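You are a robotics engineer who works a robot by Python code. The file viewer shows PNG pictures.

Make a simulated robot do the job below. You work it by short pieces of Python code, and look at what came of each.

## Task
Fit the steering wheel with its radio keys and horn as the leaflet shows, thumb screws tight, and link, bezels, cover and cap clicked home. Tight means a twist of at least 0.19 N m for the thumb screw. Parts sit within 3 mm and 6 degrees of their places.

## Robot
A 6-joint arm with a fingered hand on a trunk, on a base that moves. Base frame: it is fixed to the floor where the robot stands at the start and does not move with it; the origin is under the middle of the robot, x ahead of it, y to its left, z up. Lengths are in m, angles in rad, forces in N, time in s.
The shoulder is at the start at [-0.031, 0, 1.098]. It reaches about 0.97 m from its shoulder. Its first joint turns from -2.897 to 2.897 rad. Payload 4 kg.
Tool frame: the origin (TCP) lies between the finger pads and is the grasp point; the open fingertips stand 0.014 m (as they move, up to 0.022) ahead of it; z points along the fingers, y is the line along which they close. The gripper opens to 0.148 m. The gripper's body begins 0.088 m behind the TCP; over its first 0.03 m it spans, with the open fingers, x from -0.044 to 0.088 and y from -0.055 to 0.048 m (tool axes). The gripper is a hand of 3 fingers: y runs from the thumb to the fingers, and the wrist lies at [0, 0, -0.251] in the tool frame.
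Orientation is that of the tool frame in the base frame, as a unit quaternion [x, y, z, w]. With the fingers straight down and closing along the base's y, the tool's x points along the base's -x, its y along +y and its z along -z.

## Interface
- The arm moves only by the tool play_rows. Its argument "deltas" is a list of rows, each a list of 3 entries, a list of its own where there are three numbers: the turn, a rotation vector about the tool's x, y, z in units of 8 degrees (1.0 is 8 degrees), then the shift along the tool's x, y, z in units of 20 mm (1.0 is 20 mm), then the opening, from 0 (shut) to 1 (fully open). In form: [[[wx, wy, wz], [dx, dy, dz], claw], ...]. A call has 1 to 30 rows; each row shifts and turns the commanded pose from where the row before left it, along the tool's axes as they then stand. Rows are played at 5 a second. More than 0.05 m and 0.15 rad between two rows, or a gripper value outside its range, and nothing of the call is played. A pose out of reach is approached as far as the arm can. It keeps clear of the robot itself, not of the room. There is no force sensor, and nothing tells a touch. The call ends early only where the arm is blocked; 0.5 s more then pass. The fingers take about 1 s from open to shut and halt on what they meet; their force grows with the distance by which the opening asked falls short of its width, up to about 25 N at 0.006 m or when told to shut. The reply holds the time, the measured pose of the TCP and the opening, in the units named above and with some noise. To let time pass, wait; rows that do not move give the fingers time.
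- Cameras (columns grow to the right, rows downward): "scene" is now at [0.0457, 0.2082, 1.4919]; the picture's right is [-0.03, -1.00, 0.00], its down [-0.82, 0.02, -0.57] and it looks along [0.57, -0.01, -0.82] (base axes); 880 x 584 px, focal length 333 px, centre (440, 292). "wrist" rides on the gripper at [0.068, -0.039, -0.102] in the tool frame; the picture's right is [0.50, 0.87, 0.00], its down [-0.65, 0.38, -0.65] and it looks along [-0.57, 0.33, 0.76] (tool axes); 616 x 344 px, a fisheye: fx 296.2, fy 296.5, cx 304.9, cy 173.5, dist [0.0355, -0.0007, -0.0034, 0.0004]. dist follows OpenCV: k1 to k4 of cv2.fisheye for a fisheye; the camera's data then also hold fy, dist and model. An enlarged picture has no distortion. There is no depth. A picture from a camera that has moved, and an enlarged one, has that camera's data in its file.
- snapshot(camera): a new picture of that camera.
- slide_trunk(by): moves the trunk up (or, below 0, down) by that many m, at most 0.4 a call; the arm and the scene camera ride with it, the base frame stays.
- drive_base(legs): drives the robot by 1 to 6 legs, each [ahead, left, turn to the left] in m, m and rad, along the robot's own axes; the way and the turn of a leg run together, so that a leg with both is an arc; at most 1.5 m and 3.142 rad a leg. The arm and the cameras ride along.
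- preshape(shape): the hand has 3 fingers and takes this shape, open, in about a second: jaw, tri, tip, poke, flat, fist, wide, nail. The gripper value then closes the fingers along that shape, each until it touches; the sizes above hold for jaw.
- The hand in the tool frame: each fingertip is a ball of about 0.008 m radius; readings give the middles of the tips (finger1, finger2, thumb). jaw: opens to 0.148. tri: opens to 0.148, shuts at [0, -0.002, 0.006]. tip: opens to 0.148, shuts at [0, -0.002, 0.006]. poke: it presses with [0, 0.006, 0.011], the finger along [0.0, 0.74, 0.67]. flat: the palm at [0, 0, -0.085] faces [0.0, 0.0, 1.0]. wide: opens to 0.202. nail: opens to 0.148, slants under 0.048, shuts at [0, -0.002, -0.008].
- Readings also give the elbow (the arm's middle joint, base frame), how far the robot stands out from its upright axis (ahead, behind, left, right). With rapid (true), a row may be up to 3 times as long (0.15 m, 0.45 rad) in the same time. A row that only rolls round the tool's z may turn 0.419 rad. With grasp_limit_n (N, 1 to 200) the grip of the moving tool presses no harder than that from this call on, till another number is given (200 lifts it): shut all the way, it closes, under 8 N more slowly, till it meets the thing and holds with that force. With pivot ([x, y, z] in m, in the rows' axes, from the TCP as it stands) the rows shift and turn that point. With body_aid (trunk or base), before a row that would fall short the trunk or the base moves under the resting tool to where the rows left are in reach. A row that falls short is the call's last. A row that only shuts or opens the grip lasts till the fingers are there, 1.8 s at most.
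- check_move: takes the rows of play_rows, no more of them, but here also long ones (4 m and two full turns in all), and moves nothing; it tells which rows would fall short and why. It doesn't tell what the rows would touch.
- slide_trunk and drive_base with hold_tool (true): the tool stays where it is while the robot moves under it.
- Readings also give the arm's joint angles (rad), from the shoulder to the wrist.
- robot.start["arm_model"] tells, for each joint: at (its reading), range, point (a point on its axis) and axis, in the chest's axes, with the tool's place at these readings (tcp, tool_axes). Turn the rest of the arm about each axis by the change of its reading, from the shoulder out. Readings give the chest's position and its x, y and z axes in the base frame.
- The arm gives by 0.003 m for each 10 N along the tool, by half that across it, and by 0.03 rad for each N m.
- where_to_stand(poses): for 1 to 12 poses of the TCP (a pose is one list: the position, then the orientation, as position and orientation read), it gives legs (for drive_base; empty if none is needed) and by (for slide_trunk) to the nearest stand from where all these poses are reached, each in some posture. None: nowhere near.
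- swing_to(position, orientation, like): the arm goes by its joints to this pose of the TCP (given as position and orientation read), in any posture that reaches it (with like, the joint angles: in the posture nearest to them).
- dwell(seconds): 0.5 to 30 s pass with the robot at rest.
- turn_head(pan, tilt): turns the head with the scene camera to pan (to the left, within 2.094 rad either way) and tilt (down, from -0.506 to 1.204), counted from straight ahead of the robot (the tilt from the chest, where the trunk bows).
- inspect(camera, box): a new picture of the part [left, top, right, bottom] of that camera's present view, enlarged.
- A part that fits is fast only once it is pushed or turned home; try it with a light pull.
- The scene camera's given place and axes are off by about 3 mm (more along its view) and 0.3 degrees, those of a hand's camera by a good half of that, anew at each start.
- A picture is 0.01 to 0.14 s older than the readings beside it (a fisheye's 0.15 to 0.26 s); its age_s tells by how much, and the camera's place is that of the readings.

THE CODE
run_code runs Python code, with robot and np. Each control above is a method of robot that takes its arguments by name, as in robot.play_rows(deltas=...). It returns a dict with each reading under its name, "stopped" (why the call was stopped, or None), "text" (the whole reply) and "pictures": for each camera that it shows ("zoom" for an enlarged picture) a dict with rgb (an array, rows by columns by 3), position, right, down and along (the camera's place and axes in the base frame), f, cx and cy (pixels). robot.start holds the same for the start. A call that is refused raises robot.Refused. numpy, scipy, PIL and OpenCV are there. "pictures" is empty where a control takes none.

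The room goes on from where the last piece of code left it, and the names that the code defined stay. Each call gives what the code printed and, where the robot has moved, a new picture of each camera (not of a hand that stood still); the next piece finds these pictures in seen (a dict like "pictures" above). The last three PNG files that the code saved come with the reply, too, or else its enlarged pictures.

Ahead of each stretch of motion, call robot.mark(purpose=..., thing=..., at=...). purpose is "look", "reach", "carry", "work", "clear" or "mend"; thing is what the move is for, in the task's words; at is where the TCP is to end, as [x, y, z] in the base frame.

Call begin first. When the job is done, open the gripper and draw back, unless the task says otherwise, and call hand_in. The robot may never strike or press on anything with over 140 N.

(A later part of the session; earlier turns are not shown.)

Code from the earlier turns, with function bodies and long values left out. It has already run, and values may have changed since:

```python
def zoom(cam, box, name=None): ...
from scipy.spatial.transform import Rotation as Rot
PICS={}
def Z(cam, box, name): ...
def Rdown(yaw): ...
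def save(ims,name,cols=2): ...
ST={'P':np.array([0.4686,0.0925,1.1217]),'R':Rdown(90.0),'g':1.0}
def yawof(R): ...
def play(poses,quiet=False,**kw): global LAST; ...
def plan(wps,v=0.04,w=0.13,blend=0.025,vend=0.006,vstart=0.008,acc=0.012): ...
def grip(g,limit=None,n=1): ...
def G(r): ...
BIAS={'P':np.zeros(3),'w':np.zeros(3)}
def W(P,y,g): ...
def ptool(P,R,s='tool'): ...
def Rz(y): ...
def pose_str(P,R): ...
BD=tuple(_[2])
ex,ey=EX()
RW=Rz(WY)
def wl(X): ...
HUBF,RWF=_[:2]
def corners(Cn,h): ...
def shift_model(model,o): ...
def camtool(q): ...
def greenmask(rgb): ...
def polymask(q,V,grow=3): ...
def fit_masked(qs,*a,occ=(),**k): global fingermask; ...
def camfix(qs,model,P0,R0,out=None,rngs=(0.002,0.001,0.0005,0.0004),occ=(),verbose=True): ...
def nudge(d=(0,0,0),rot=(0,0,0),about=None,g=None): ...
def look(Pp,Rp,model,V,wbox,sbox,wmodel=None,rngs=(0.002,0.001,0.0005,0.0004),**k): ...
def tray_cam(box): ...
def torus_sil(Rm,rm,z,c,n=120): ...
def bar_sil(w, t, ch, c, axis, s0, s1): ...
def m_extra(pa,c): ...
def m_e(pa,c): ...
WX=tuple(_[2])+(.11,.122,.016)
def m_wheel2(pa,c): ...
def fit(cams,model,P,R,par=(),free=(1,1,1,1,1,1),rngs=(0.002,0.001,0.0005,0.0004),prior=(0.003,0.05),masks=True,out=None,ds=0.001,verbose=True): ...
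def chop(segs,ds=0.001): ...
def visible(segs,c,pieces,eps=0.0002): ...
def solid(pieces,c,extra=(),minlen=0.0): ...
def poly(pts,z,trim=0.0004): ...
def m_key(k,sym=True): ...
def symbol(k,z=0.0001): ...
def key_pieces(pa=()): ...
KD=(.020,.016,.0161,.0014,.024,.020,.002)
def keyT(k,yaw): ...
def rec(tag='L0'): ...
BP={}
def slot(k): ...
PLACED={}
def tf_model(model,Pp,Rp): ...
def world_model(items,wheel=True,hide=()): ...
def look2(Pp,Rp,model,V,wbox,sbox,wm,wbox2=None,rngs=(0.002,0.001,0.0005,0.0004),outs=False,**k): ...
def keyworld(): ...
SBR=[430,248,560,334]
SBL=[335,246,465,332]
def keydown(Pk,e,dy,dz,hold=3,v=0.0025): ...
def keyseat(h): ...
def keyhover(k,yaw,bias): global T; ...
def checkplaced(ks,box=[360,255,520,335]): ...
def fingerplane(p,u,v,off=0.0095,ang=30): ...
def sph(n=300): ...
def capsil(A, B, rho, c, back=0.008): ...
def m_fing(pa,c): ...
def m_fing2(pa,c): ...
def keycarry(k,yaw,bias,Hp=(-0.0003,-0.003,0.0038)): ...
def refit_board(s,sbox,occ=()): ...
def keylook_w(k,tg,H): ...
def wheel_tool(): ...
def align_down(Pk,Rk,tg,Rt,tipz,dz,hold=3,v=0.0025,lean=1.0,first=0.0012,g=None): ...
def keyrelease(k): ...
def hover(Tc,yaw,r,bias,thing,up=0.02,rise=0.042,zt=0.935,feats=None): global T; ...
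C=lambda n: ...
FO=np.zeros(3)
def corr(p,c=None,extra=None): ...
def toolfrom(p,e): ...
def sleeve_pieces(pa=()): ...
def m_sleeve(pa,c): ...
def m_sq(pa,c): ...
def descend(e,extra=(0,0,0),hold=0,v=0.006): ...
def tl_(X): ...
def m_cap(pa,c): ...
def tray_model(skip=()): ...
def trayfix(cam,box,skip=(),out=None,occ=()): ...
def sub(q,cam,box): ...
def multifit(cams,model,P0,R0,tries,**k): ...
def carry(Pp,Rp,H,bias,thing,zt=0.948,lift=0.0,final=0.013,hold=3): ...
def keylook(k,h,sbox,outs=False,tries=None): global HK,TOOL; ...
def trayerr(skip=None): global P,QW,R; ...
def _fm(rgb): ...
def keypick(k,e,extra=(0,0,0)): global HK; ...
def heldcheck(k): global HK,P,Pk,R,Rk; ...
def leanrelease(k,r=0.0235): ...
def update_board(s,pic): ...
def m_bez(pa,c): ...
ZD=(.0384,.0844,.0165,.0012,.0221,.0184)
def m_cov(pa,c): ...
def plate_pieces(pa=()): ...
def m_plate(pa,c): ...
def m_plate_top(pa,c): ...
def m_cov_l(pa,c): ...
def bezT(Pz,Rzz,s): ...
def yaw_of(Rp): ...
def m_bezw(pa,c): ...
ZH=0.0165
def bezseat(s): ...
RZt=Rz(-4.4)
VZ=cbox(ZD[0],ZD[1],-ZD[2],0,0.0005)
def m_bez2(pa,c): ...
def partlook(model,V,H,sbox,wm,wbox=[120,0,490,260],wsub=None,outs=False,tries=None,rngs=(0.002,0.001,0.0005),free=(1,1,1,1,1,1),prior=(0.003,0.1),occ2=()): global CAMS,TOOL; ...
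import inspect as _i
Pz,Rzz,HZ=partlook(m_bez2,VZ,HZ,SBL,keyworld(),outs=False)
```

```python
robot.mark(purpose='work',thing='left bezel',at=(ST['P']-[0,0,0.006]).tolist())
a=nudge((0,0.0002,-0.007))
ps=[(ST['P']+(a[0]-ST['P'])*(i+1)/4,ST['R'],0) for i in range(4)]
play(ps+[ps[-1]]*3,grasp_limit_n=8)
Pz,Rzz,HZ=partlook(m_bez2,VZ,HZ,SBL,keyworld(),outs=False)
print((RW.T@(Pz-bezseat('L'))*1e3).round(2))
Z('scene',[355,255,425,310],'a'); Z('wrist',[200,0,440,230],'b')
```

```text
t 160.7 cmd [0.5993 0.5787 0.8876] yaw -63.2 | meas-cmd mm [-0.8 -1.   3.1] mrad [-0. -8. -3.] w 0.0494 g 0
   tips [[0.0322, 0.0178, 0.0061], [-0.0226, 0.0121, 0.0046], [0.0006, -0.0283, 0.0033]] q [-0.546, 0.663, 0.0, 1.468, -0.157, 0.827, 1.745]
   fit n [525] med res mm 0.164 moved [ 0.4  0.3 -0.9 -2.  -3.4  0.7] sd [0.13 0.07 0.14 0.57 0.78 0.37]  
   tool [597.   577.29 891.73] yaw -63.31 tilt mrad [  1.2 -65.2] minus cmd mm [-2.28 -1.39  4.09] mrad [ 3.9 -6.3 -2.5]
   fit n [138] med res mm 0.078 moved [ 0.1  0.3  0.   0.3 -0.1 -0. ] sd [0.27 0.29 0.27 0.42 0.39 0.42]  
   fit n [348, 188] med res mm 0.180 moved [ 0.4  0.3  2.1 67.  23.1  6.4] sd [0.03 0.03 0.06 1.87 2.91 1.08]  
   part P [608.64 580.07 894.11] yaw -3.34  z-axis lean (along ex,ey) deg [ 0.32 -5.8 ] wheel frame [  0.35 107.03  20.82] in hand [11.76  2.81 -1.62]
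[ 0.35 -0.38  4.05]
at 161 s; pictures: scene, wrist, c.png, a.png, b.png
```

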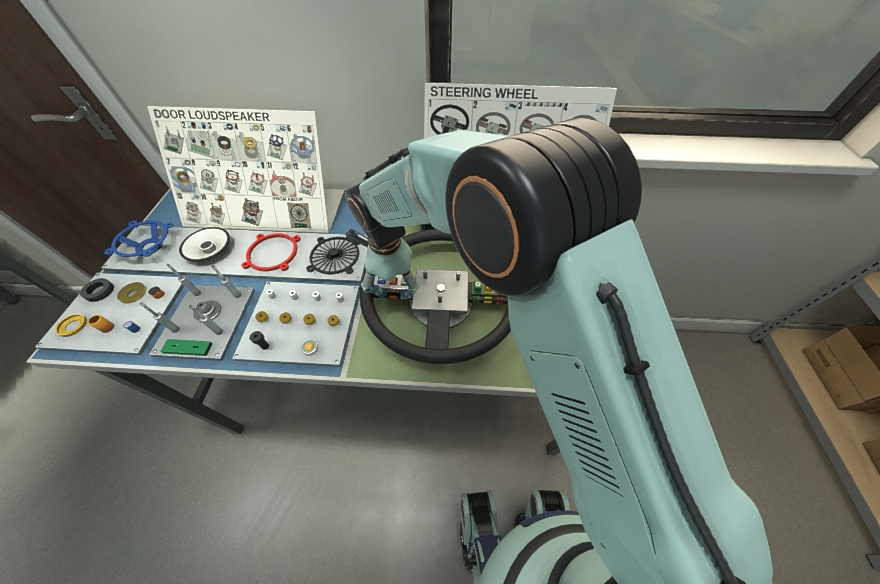

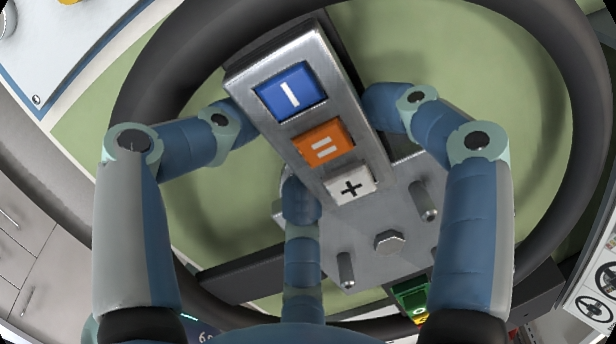

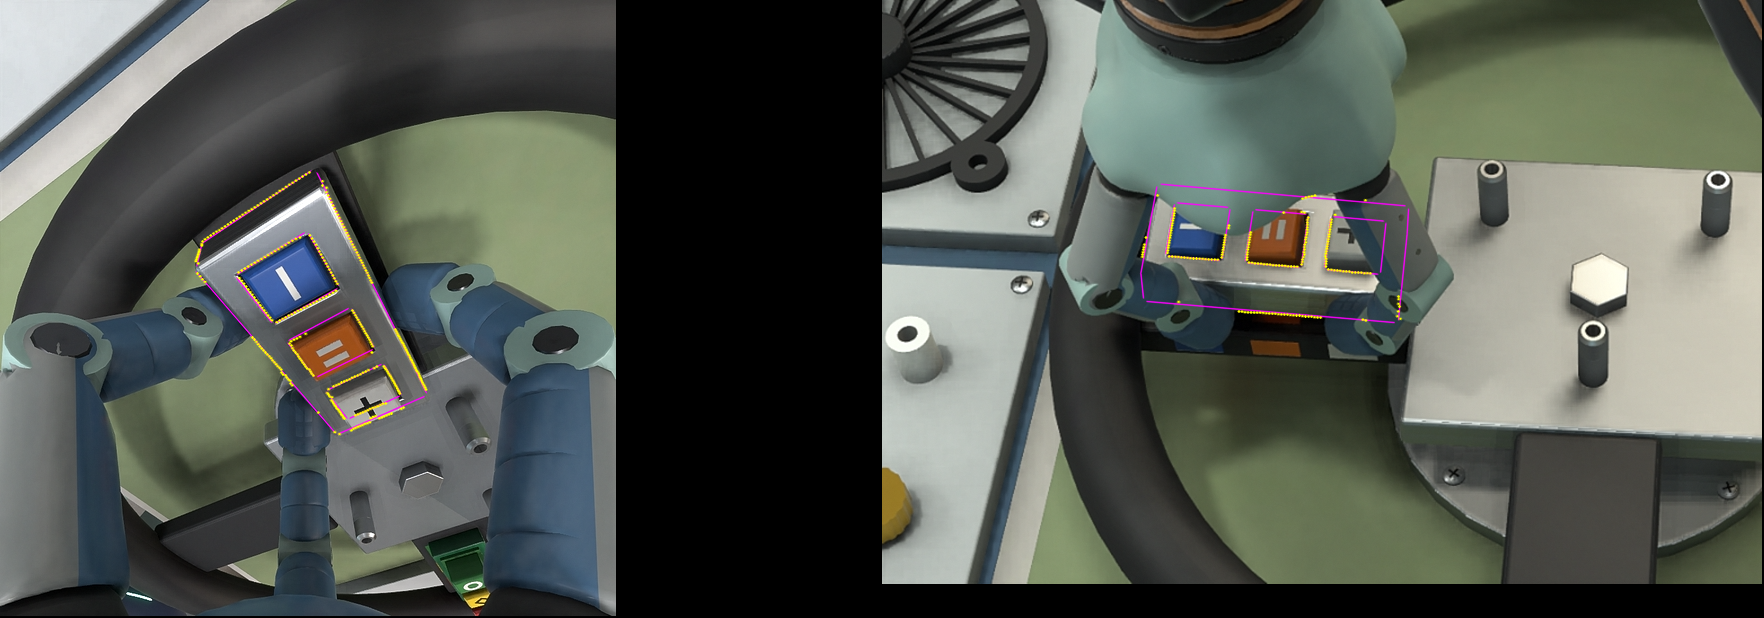

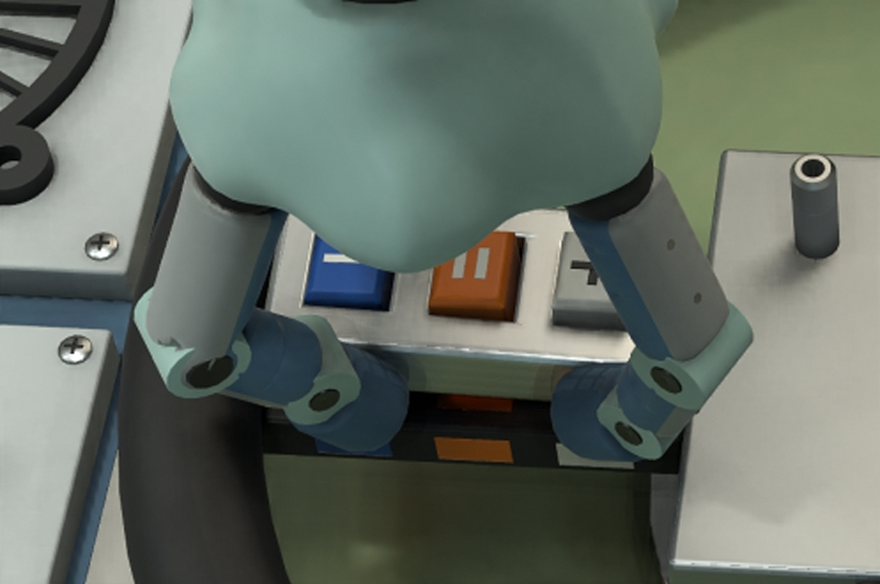

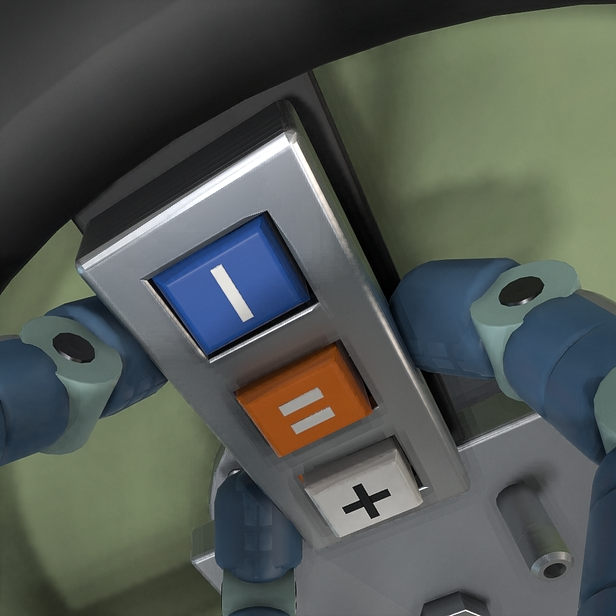

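```python
print({k:(wl(v[0])*1e3).round(2) for k,v in PLACED.items()})
```

```text
{'kRe': array([  -0.24, -133.28,   25.88]), 'kYe': array([  -0.11, -107.33,   25.94]), 'kGr': array([ -0.18, -81.33,  26.01]), 'kBl': array([ -0.54, 133.4 ,  26.54]), 'kOr': array([ -0.  , 107.41,  26.48]), 'kWh': array([ 0.54, 81.41, 26.41])}
at 161 s; pictures: none, as the robot has not moved
```

```python
print(BD,KD,WX)
KH=lambda s:[key_pieces()[0]@PLACED[k][1].T+PLACED[k][0] for k in ({'L':['kBl','kOr','kWh'],'R':['kGr','kYe','kRe']}[s])]
def bezmodel(s,Pz,Rzz,skirt=False):
    hs=[(V-Pz)@Rzz for V in KH(s)]
    def f(pa,c):
        S=m_bez2((),c) if skirt else m_bezw((),c)
        return visible(chop(S,0.0012),c,hs,eps=-0.0005)
    return f
for l in (-1,-2.5,-4):
    R0=Rot.from_rotvec(ex*np.radians(-l)).as_matrix()@Rz(-3.6); P0=bezseat('L')+[0,0,0.0042]
    P1,R1,_=fit(CAMS,bezmodel('L',P0,R0,True),P0,R0,rngs=(0.0015,0.001,0.0005,0.0004),prior=(0.003,0.1),out='c.png'); print(pose_str(P1,R1),(wl(P1)*1e3).round(2))
```

```text
(np.float64(0.03197733548360474), np.float64(0.07806575411108434), np.float64(0.010118854898913765), np.float64(0.00870067867878516)) (0.02, 0.016, 0.0161, 0.0014, 0.024, 0.02, 0.002) (np.float64(0.16809574826400664), np.float64(0.014766267440980198), np.float64(0.004190700044668361), np.float64(0.05027528929607412), np.float64(0.012628733644314943), np.float64(0.04731173976982242), 0.11, 0.122, 0.016)
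   fit n [218, 152] med res mm 0.154 moved [ 0.3 -0.4 -0.2 85.  -1.6  5.2] sd [0.03 0.04 0.07 2.33 3.23 1.2 ]  
P [608.65 580.12 894.09] yaw -3.30  z-axis lean (along ex,ey) deg [ 0.34 -5.85] [  0.36 107.09  20.8 ]
   fit n [209, 153] med res mm 0.148 moved [ 0.3 -0.4 -0.2 59.8  0.2  5.2] sd [0.03 0.04 0.07 2.38 3.25 1.21]  
P [608.65 580.13 894.08] yaw -3.30  z-axis lean (along ex,ey) deg [ 0.32 -5.9 ] [  0.36 107.09  20.78]
   fit n [207, 136] med res mm 0.141 moved [ 0.3 -0.3 -0.1 34.   0.8  5.2] sd [0.03 0.04 0.07 2.41 3.31 1.22]  
P [608.64 580.18 894.13] yaw -3.31  z-axis lean (along ex,ey) deg [ 0.24 -5.93] [  0.34 107.14  20.84]
at 161 s; pictures: c.png
```

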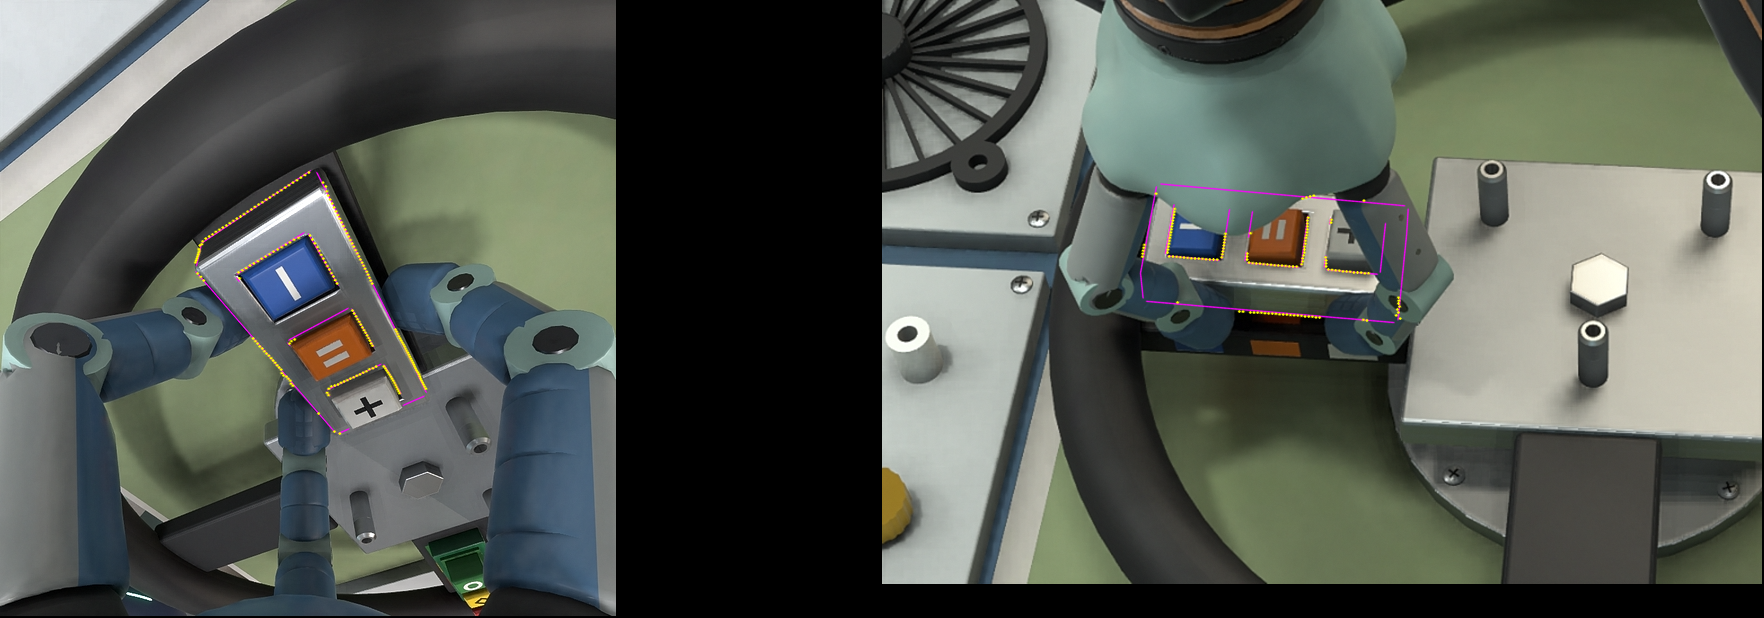

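```python
print(list(PICS.keys()))
```

```text
['w0', 's0', 's0w', 'A_trayN', 'A_trayF', 'A_hub', 'B_hub', 'B_trayN', 'B_trayF', 'B_w1', 'B_w2', 'B_w3', 'C_s', 'C_w1', 'C_w2', 't1', 't2', 't3', 't4', 'a', 'b', 'D_w', 'D_s', 'D_w2', 'L0', 'L1', 'S', 'L2', 'boards', 'a.png', 'b.png']
at 161 s; pictures: none, as the robot has not moved
```

```python
save([PICS[k]['rgb'] for k in ['A_hub','B_hub','L0','L1']],'a.png',2)
p1=zoom('wrist',[215,5,335,125]); p2=zoom('wrist',[280,5,400,125]); p3=zoom('wrist',[290,110,410,230]); p4=zoom('wrist',[215,70,335,190])
save([p['rgb'] for p in (p1,p2,p4,p3)],'b.png',2)
save([PICS[k]['rgb'] for k in ['L2','boards','S','D_w2']],'c.png',2)
```

```text
at 161 s; pictures: a.png, b.png, c.png
```

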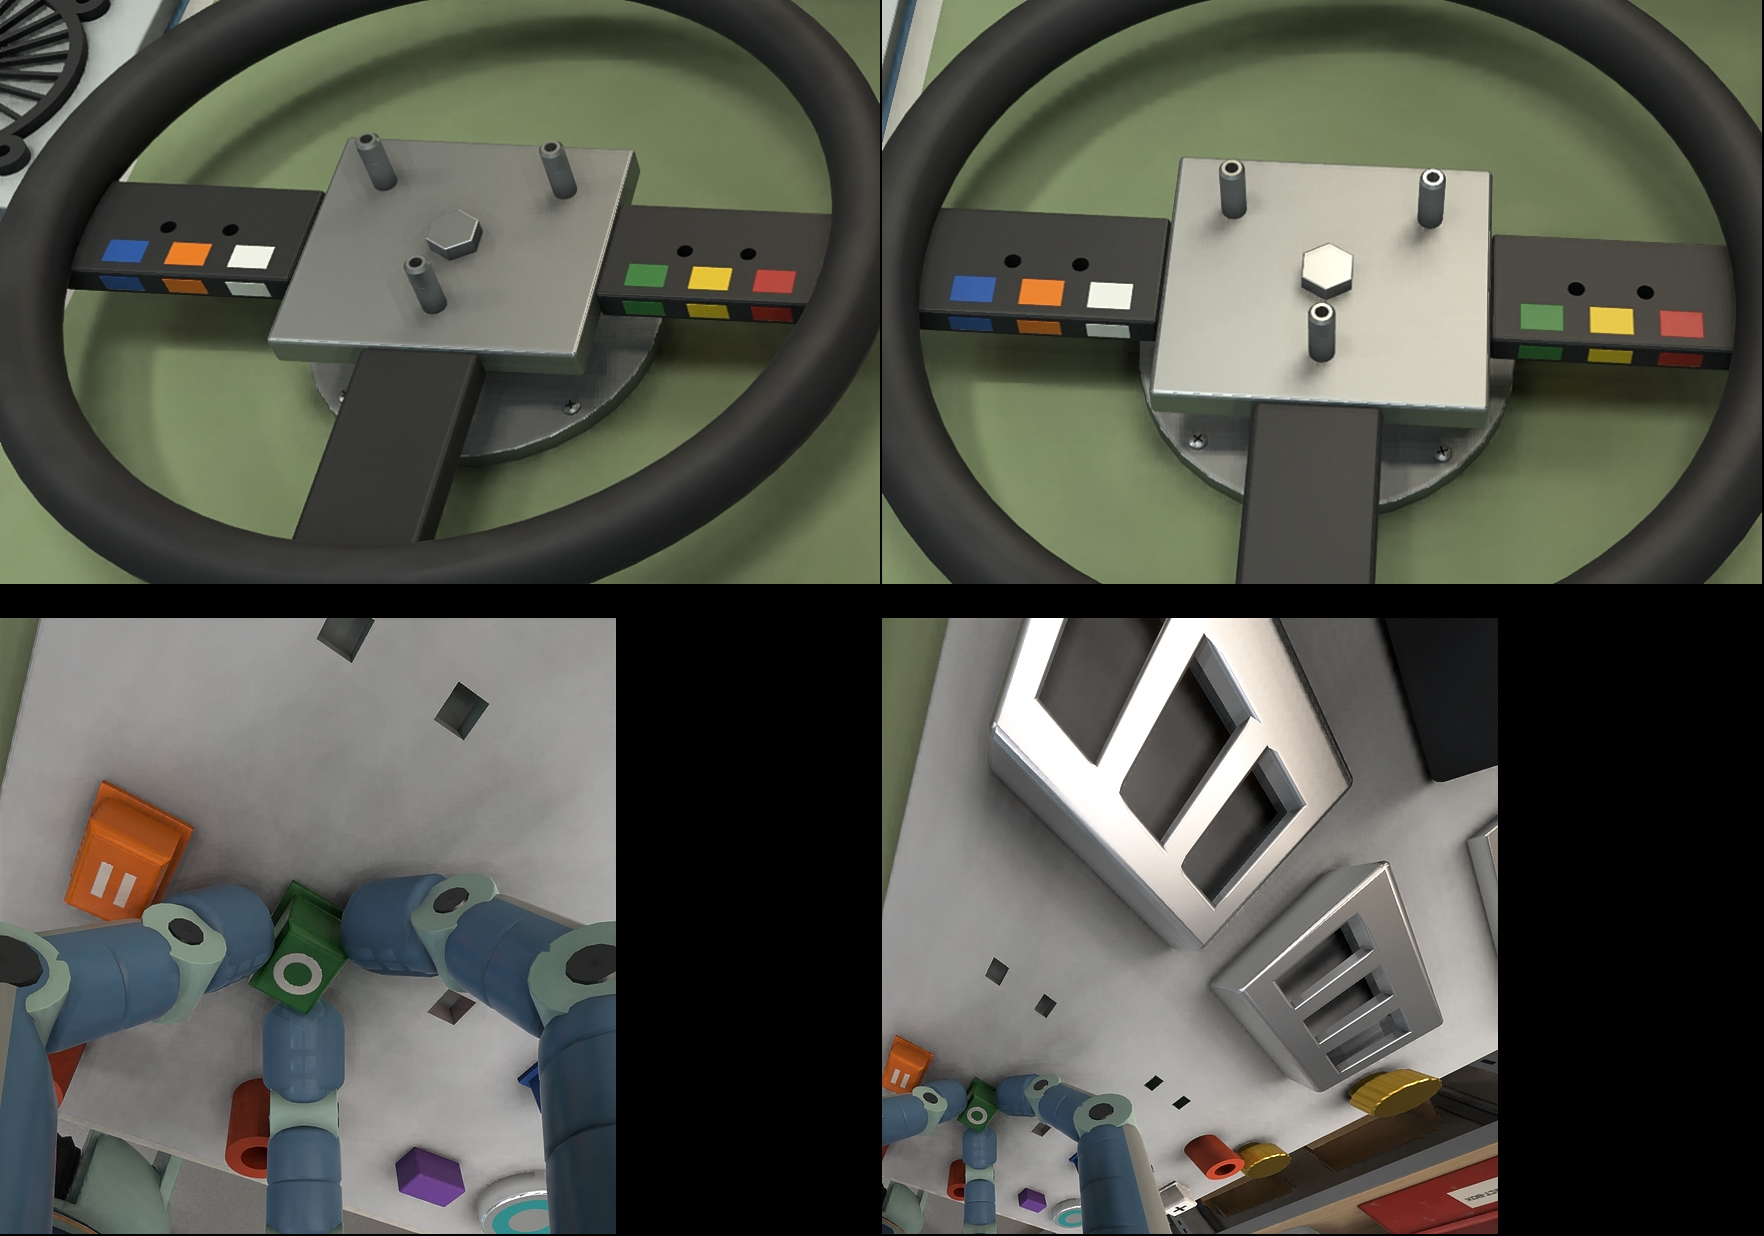

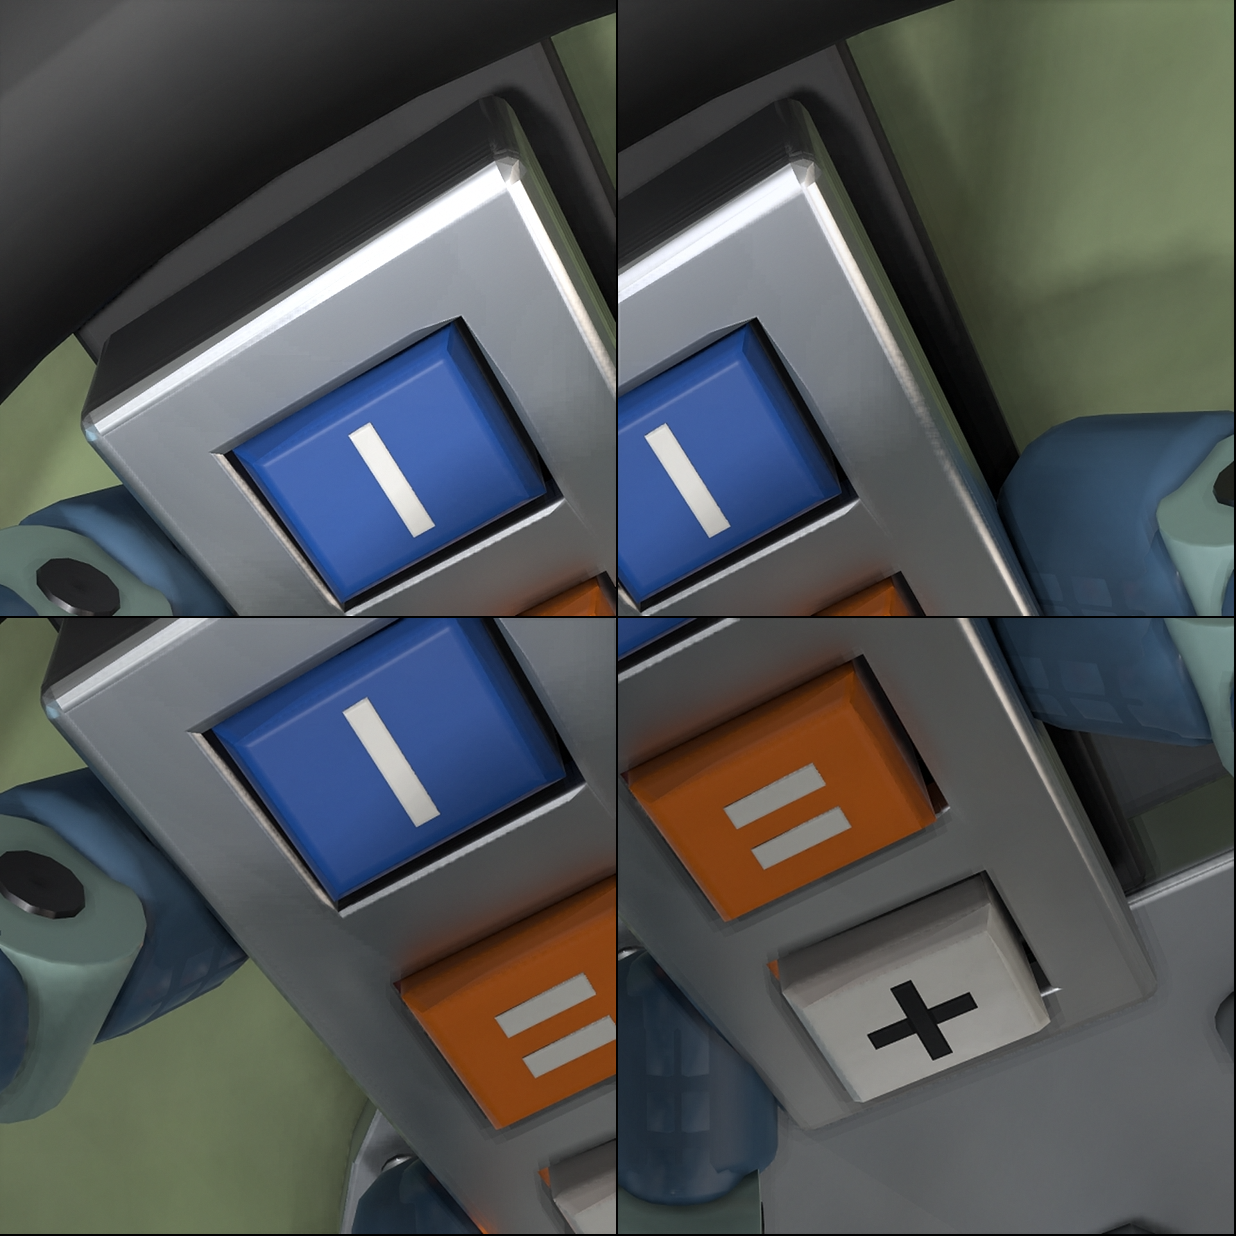

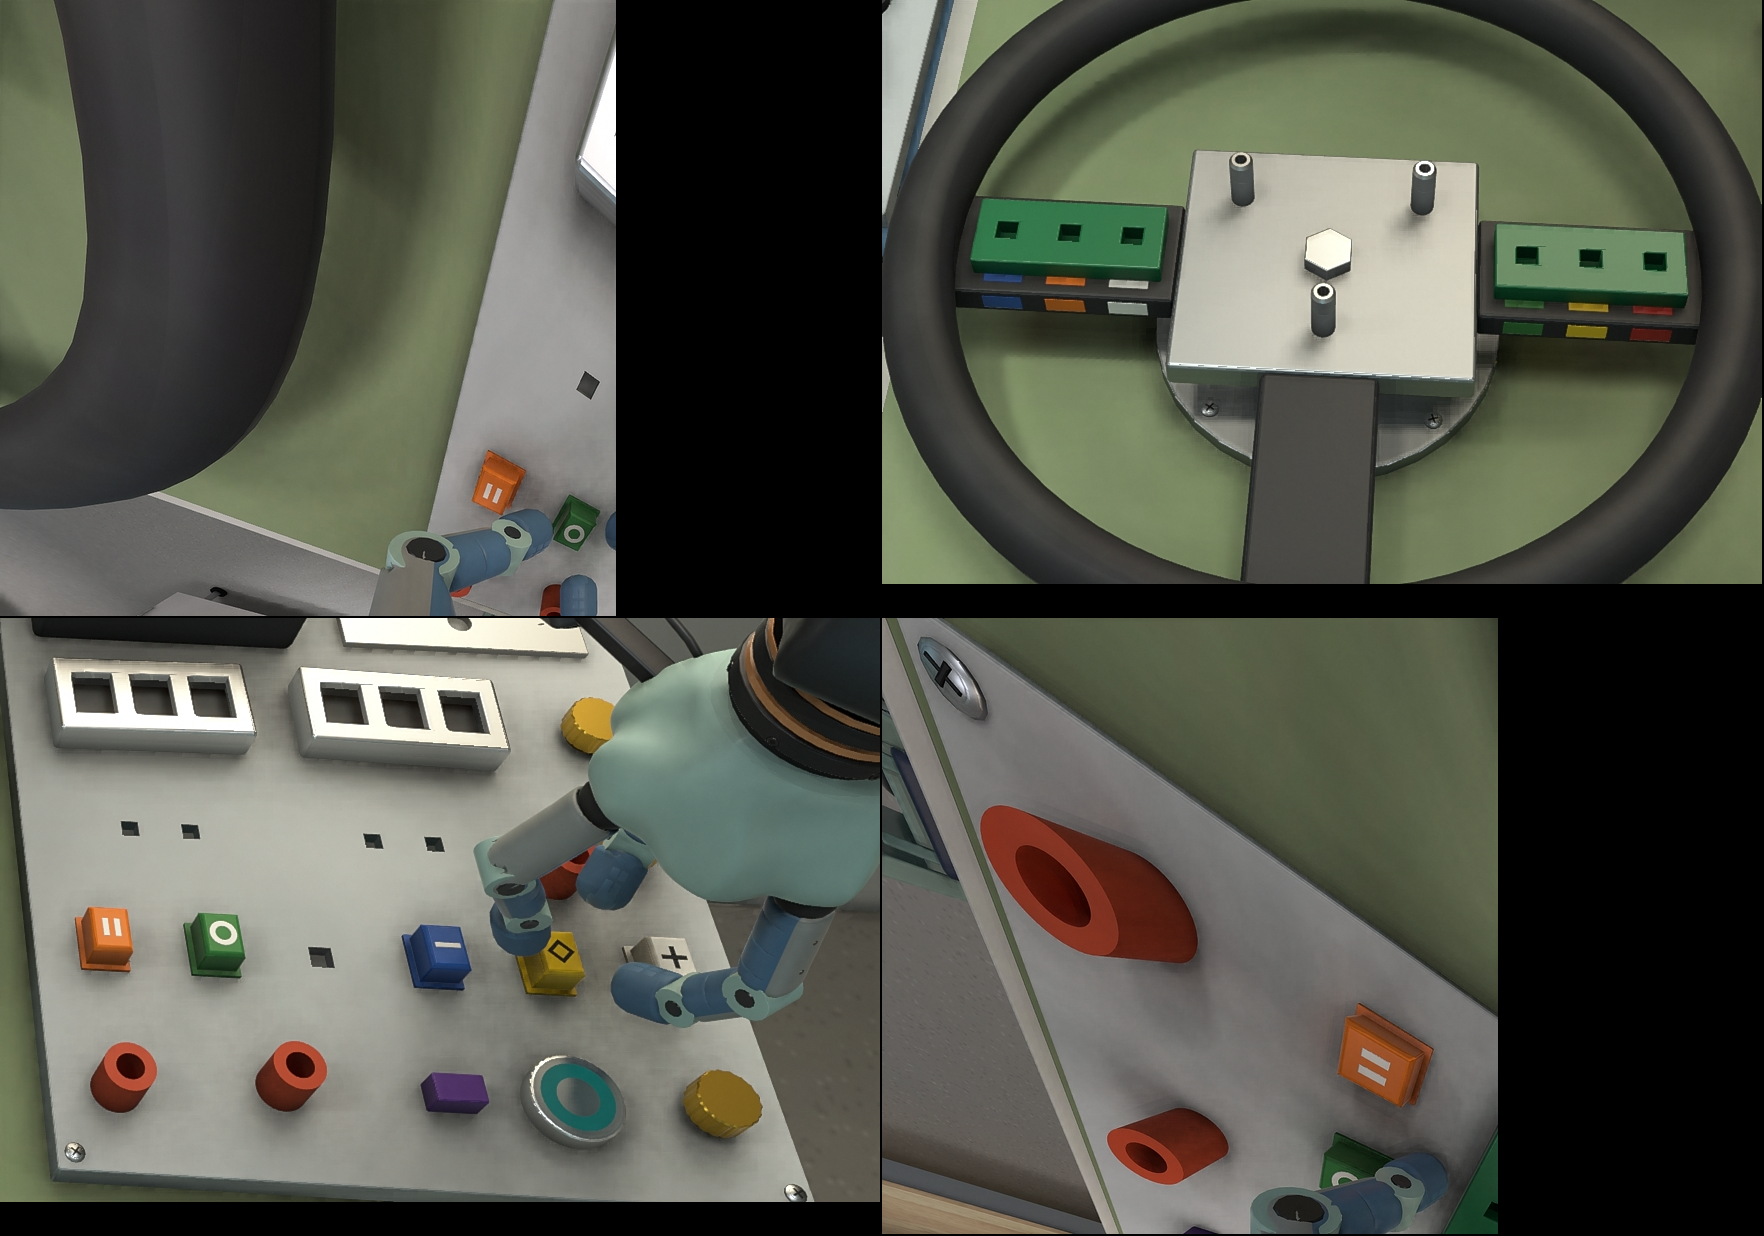

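```python
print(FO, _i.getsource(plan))
BIAS['P']=np.array([-0.0017,-0.0009,-0.001]); BIAS['w']=np.zeros(3)
Rn=Rdown(-63.7); Pb=BP['L'][0]; Rb=Rz(-3.7)
Tp=np.r_[(Pb+Rb@[-0.0066,0.005,0])[:2],0.9175]-Rn@FO
robot.mark(purpose='work',thing='left bezel',at=(Tp-[0,0,0.011]).tolist())
ps=[nudge((0,0,0.0025)),nudge((0,0,0.0045))]
play(ps,quiet=True)
grip(G(0.040),limit=25)
ps=plan([nudge((0,0,0.018)),W(Tp,Rn,G(0.040))],vstart=0.004,v=0.008,blend=0.005,vend=0.002)
ps+=[(ps[-1][0],ps[-1][1],G(0.0266))]
play(ps+[ps[-1]]*2)
def bezlook(s,P0,R0,outs=False,box=[120,0,490,260]):
    global CAMS,TOOL
    occ=[VZ@R0.T+P0]; wm=keyworld()
    qw,=camfix([corr(zoom('wrist',box))],wm,HUBF,RWF,occ=occ,out='a.png' if outs else None,rngs=(0.003,0.002,0.001,0.0005,0.0004)); P,R=camtool(qw); ptool(P,R)
    qs,=camfix([corr(zoom('scene',SBL if s=='L' else SBR))],wm,HUBF,RWF,occ=occ,out='b.png' if outs else None)
    CAMS=[qw,qs]; TOOL=(P,R); res=[]
    for dz,l in ((0,0),(0.002,0),(0.004,0),(0.004,-5.5),(0.002,-3),(0.002,3)):
        Ra=Rot.from_rotvec(ex*np.radians(-l)).as_matrix()@Rz(yawof(R0)%180-90 if False else -3.7); Pa=bezseat(s)+[0,0,dz]
        P1,R1,_=fit(CAMS,bezmodel(s,Pa,Ra,True),Pa,Ra,rngs=(0.0015,0.001,0.0005,0.0004),prior=(0.003,0.1)); print('      ',pose_str(P1,R1),(wl(P1)*1e3).round(2)); res.append((P1,R1))
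    return res
res=bezlook('L',P1,R1)
Z('scene',[355,255,425,310],'a'); Z('wrist',[200,0,440,230],'b')
```

```text
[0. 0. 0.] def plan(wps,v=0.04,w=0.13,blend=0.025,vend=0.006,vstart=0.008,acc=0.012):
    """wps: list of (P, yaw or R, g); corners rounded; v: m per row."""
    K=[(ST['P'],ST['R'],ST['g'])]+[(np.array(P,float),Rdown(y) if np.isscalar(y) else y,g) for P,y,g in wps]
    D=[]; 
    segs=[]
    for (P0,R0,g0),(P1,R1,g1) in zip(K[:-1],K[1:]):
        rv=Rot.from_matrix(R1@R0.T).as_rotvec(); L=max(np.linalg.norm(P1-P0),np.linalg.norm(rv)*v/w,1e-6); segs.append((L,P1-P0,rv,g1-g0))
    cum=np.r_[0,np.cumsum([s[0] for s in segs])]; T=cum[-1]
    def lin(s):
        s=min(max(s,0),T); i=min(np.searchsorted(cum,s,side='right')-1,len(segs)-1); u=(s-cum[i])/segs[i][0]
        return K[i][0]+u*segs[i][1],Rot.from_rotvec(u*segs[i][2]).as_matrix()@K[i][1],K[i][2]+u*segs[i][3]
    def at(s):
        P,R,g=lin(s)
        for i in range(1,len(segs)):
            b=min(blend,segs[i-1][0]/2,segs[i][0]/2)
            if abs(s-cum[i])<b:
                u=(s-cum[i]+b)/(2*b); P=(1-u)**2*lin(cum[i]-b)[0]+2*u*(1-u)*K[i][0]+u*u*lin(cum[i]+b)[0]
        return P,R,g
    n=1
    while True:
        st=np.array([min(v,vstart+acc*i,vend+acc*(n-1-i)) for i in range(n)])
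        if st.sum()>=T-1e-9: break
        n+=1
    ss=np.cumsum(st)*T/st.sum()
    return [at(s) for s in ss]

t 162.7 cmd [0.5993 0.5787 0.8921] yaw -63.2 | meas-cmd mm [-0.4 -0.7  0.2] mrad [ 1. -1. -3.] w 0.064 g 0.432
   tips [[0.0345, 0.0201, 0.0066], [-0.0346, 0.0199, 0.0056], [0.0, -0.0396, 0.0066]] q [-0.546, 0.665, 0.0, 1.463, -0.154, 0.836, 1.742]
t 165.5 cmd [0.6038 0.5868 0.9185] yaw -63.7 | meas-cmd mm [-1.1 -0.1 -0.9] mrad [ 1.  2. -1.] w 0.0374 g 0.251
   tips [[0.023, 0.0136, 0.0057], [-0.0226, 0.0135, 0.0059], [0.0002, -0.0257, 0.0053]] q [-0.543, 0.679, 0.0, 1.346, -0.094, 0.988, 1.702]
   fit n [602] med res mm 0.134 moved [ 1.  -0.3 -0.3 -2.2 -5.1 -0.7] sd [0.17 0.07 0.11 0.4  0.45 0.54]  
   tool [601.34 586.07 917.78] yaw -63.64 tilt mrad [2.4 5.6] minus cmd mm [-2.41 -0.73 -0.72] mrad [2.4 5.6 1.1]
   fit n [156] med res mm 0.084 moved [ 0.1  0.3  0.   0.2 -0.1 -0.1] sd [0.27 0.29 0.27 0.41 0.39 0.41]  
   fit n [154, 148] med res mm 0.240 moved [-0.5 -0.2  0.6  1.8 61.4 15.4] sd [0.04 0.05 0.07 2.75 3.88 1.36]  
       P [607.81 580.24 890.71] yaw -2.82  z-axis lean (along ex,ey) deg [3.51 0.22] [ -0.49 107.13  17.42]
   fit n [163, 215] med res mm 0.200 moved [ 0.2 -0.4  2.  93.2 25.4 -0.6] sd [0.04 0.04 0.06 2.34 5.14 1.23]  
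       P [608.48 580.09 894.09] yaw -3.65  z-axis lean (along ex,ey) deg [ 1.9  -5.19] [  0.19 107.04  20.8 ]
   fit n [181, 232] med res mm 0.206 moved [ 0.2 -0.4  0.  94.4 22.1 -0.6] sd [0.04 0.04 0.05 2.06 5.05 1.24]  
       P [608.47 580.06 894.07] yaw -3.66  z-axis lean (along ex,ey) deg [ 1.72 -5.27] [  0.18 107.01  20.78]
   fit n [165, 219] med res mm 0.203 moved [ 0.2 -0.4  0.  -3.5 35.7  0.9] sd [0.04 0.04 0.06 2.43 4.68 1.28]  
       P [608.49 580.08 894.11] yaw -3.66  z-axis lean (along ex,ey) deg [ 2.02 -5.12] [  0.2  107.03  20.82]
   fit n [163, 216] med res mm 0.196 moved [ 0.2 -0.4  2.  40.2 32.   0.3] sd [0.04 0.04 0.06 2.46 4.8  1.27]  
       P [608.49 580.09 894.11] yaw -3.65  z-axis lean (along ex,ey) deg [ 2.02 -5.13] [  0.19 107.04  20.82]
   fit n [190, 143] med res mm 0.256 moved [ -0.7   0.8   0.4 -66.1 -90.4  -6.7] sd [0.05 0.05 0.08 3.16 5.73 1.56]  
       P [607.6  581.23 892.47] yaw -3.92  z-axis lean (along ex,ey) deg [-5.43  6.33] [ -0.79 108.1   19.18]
at 166 s; pictures: scene, wrist, a.png, b.png
```

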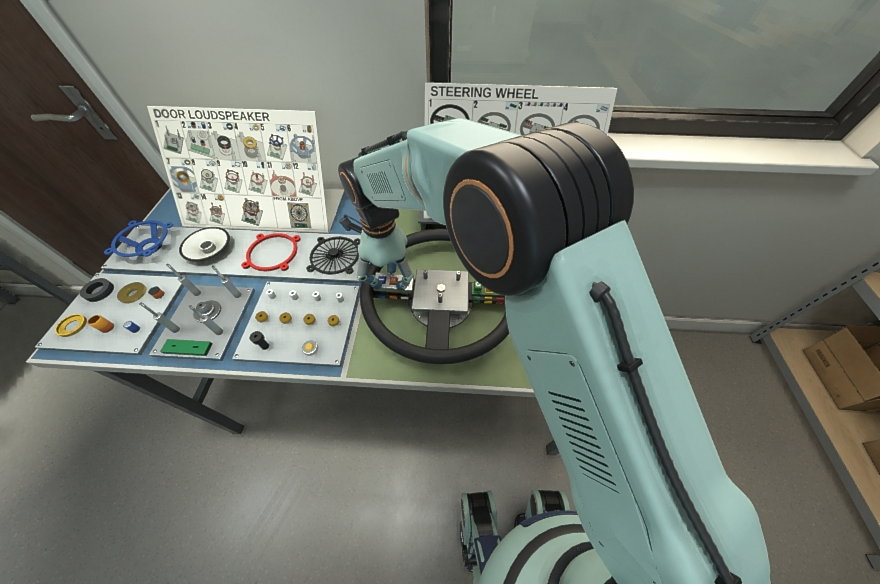

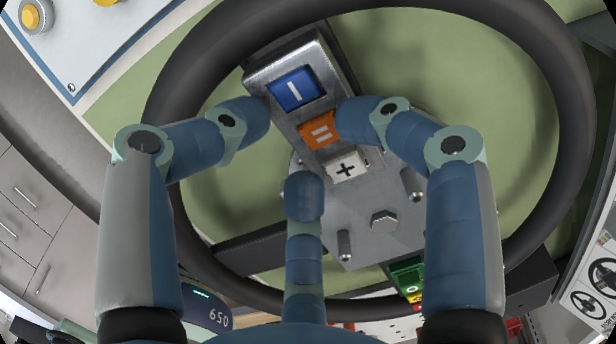

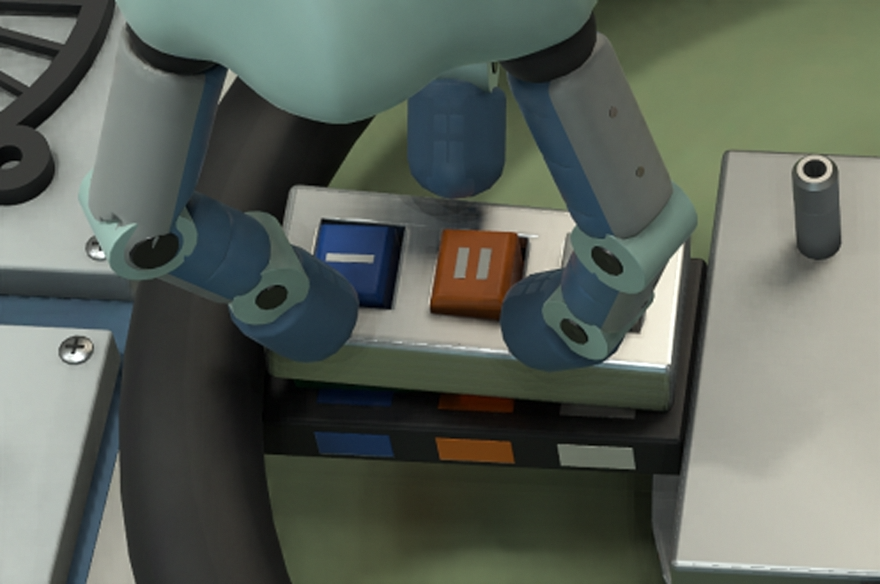

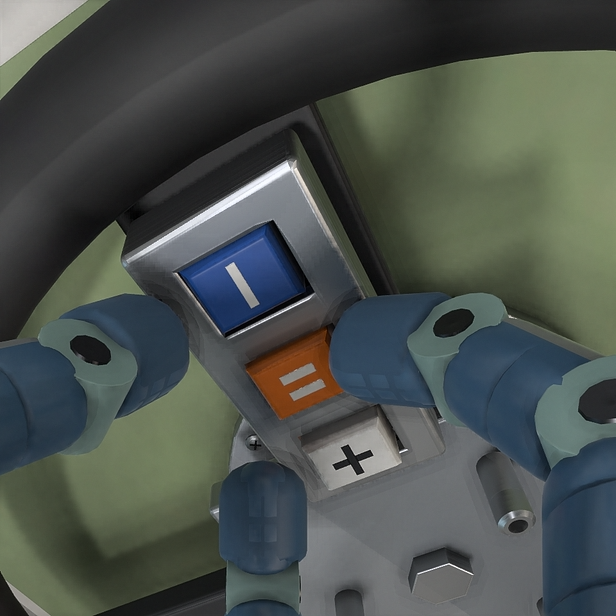

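```python
ps=[nudge((0.0007,0,-0.003)),nudge((0.0007,-0.0005,-0.0052)),nudge((0.0007,-0.0012,-0.0074)),nudge((0.0007,-0.0018,-0.0096)),nudge((0.0007,-0.002,-0.0118)),nudge((0.0007,-0.002,-0.0135))]
play(ps+[ps[-1]]*3)
res=bezlook('L',P1,R1)
Z('scene',[355,255,425,310],'a'); Z('wrist',[200,0,440,230],'b')
```

```text
t 167.4 cmd [0.6043 0.5847 0.905 ] yaw -63.7 | meas-cmd mm [-0.1  0.4  2.4] mrad [ 0. -2.  1.] w 0.0374 g 0.251
   tips [[0.023, 0.0136, 0.0057], [-0.0226, 0.0135, 0.0059], [0.0002, -0.0257, 0.0053]] q [-0.539, 0.691, 0.0, 1.354, -0.098, 0.962, 1.702]
   fit n [601] med res mm 0.118 moved [-0.5  1.1 -0.2 -1.8 -4.7 -0.7] sd [0.16 0.07 0.11 0.4  0.47 0.53]  
   tool [602.59 583.64 907.54] yaw -63.64 tilt mrad [3.3 1.8] minus cmd mm [-1.69 -1.1   2.54] mrad [3.3 1.8 1.1]
   fit n [150] med res mm 0.069 moved [ 0.1  0.3 -0.   0.3 -0.1 -0.1] sd [0.27 0.29 0.27 0.41 0.39 0.41]  
   fit n [194, 159] med res mm 0.237 moved [  0.2  -0.    0.2  19.8 -17.9 -10.1] sd [0.04 0.03 0.07 2.83 4.39 1.32]  
       P [608.52 580.45 890.24] yaw -4.29  z-axis lean (along ex,ey) deg [-0.93 -1.21] [  0.2  107.4   16.95]
   fit n [211, 156] med res mm 0.164 moved [  0.3  -0.1  -1.4  -4.2 -18.8  -5.4] sd [0.04 0.04 0.05 1.97 3.49 1.38]  
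       P [608.59 580.33 890.65] yaw -4.01  z-axis lean (along ex,ey) deg [-1.09  0.15] [  0.28 107.29  17.36]
   fit n [206, 149] med res mm 0.153 moved [ 0.3  0.6 -2.2  4.2 44.  -4.7] sd [0.04 0.04 0.06 2.26 4.38 1.54]  
       P [608.67 581.04 891.86] yaw -3.97  z-axis lean (along ex,ey) deg [ 2.53 -0.03] [  0.29 108.    18.56]
   fit n [180, 162] med res mm 0.192 moved [  0.3   0.4  -2.6 -71.2  56.1  -7. ] sd [0.04 0.03 0.07 2.48 4.67 1.51]  
       P [608.58 580.83 891.44] yaw -4.21  z-axis lean (along ex,ey) deg [ 2.82 -1.17] [  0.22 107.79  18.14]
   fit n [194, 157] med res mm 0.174 moved [  0.2  -0.1  -1.5 -49.6 -11.7  -8.1] sd [0.04 0.04 0.06 2.2  3.52 1.39]  
       P [608.57 580.37 890.56] yaw -4.14  z-axis lean (along ex,ey) deg [-0.92 -0.22] [  0.25 107.32  17.27]
   fit n [213, 159] med res mm 0.176 moved [  0.3  -0.2  -1.4  47.7 -23.5  -4.8] sd [0.04 0.04 0.05 1.96 3.47 1.45]  
       P [608.59 580.31 890.64] yaw -4.00  z-axis lean (along ex,ey) deg [-1.1   0.16] [  0.28 107.26  17.35]
at 167 s; pictures: scene, wrist, a.png, b.png
```

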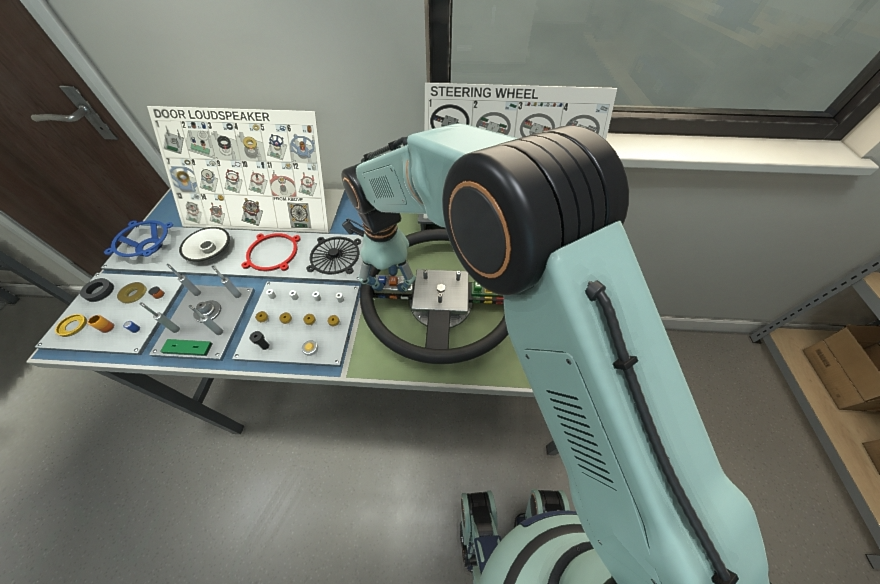

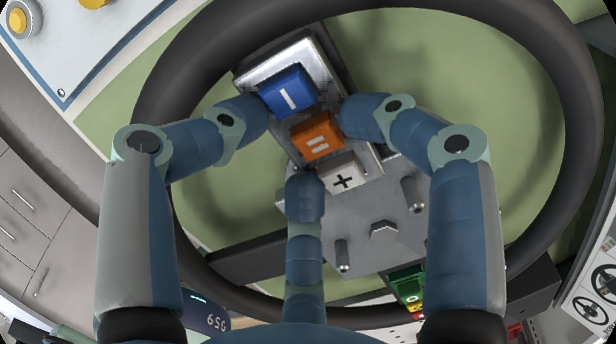

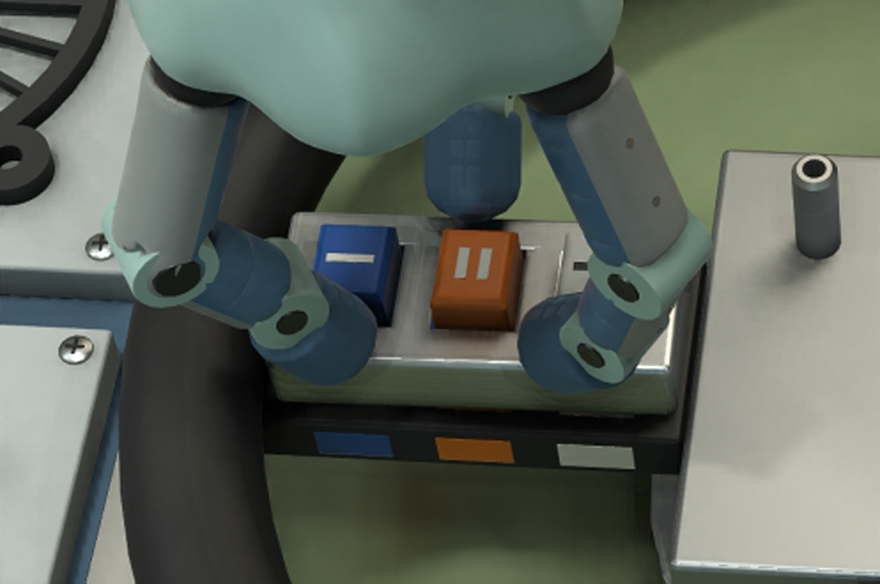

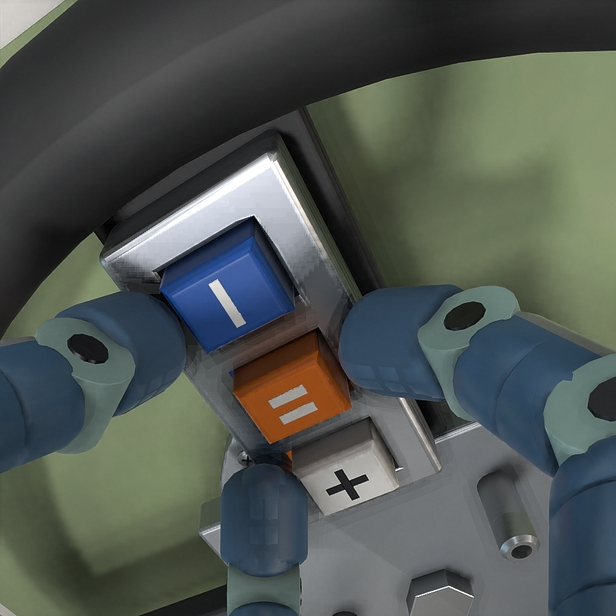

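```python
A0=CAMS
ps=[nudge((0,0,-0.003)),nudge((0,0,-0.006))]
play(ps+[ps[-1]]*3)
def bezlook(s,outs=False,box=[120,0,490,260],starts=((0.0005,0),(0.002,0)),yaw=None):
    global CAMS,TOOL
    yaw=(yawof(BP[s][1])+45)%90-45 if yaw is None else yaw
    occ=[VZ@Rz(yaw).T+bezseat(s)+[0,0,starts[0][0]]]; wm=keyworld()
    qw,=camfix([corr(zoom('wrist',box))],wm,HUBF,RWF,occ=occ,out='a.png' if outs else None,rngs=(0.003,0.002,0.001,0.0005,0.0004)); P,R=camtool(qw); ptool(P,R)
    qs,=camfix([corr(zoom('scene',SBL if s=='L' else SBR))],wm,HUBF,RWF,occ=occ,out='b.png' if outs else None)
    CAMS=[qw,qs]; TOOL=(P,R); res=[]
    for dz,l in starts:
        Ra=Rot.from_rotvec(ex*np.radians(-l)).as_matrix()@Rz(yaw); Pa=bezseat(s)+[0,0,dz]
        P1,R1,_=fit(CAMS,bezmodel(s,Pa,Ra,True),Pa,Ra,rngs=(0.0015,0.001,0.0005,0.0004),prior=(0.003,0.1),out='c.png'); print('      ',pose_str(P1,R1),(wl(P1)*1e3).round(2)); res.append((P1,R1))
    return res
res=bezlook('L')
a0=PICS['a']; Z('scene',[355,255,425,310],'a'); Z('wrist',[200,0,440,230],'b')
save([a0['rgb'],PICS['a']['rgb']],'a.png',2)
```

```text
t 168.6 cmd [0.6043 0.5847 0.899 ] yaw -63.7 | meas-cmd mm [0.1 0.5 8.2] mrad [ 3. -3. -1.] w 0.0375 g 0.251
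   tips [[0.023, 0.0136, 0.0057], [-0.0215, 0.013, 0.0044], [0.0002, -0.0257, 0.0053]] q [-0.539, 0.693, 0.0, 1.353, -0.098, 0.96, 1.702]
   fit n [608] med res mm 0.120 moved [ 0.8  0.8 -0.4 -1.1 -3.4 -0.3] sd [0.16 0.07 0.11 0.39 0.47 0.51]  
   tool [602.92 583.91 907.23] yaw -63.63 tilt mrad [ 3.7 -2.2] minus cmd mm [-1.36 -0.83  8.23] mrad [ 3.7 -2.3  1.2]
   fit n [149] med res mm 0.070 moved [ 0.2  0.3 -0.1  0.3 -0.2 -0.1] sd [0.27 0.29 0.27 0.41 0.39 0.41]  
   fit n [204, 158] med res mm 0.191 moved [  0.3  -0.1  -0.1  -1.  -22.3  -4.3] sd [0.04 0.04 0.06 2.09 3.44 1.39]  
       P [608.67 580.33 890.49] yaw -3.96  z-axis lean (along ex,ey) deg [-1.28 -0.05] [  0.36 107.29  17.2 ]
   fit n [225, 154] med res mm 0.163 moved [  0.4  -0.2  -1.5  -4.2 -23.6  -3.1] sd [0.04 0.03 0.05 2.09 3.36 1.23]  
       P [608.68 580.3  890.52] yaw -3.88  z-axis lean (along ex,ey) deg [-1.37  0.13] [  0.37 107.27  17.23]
at 169 s; pictures: scene, wrist, c.png, b.png, a.png
```

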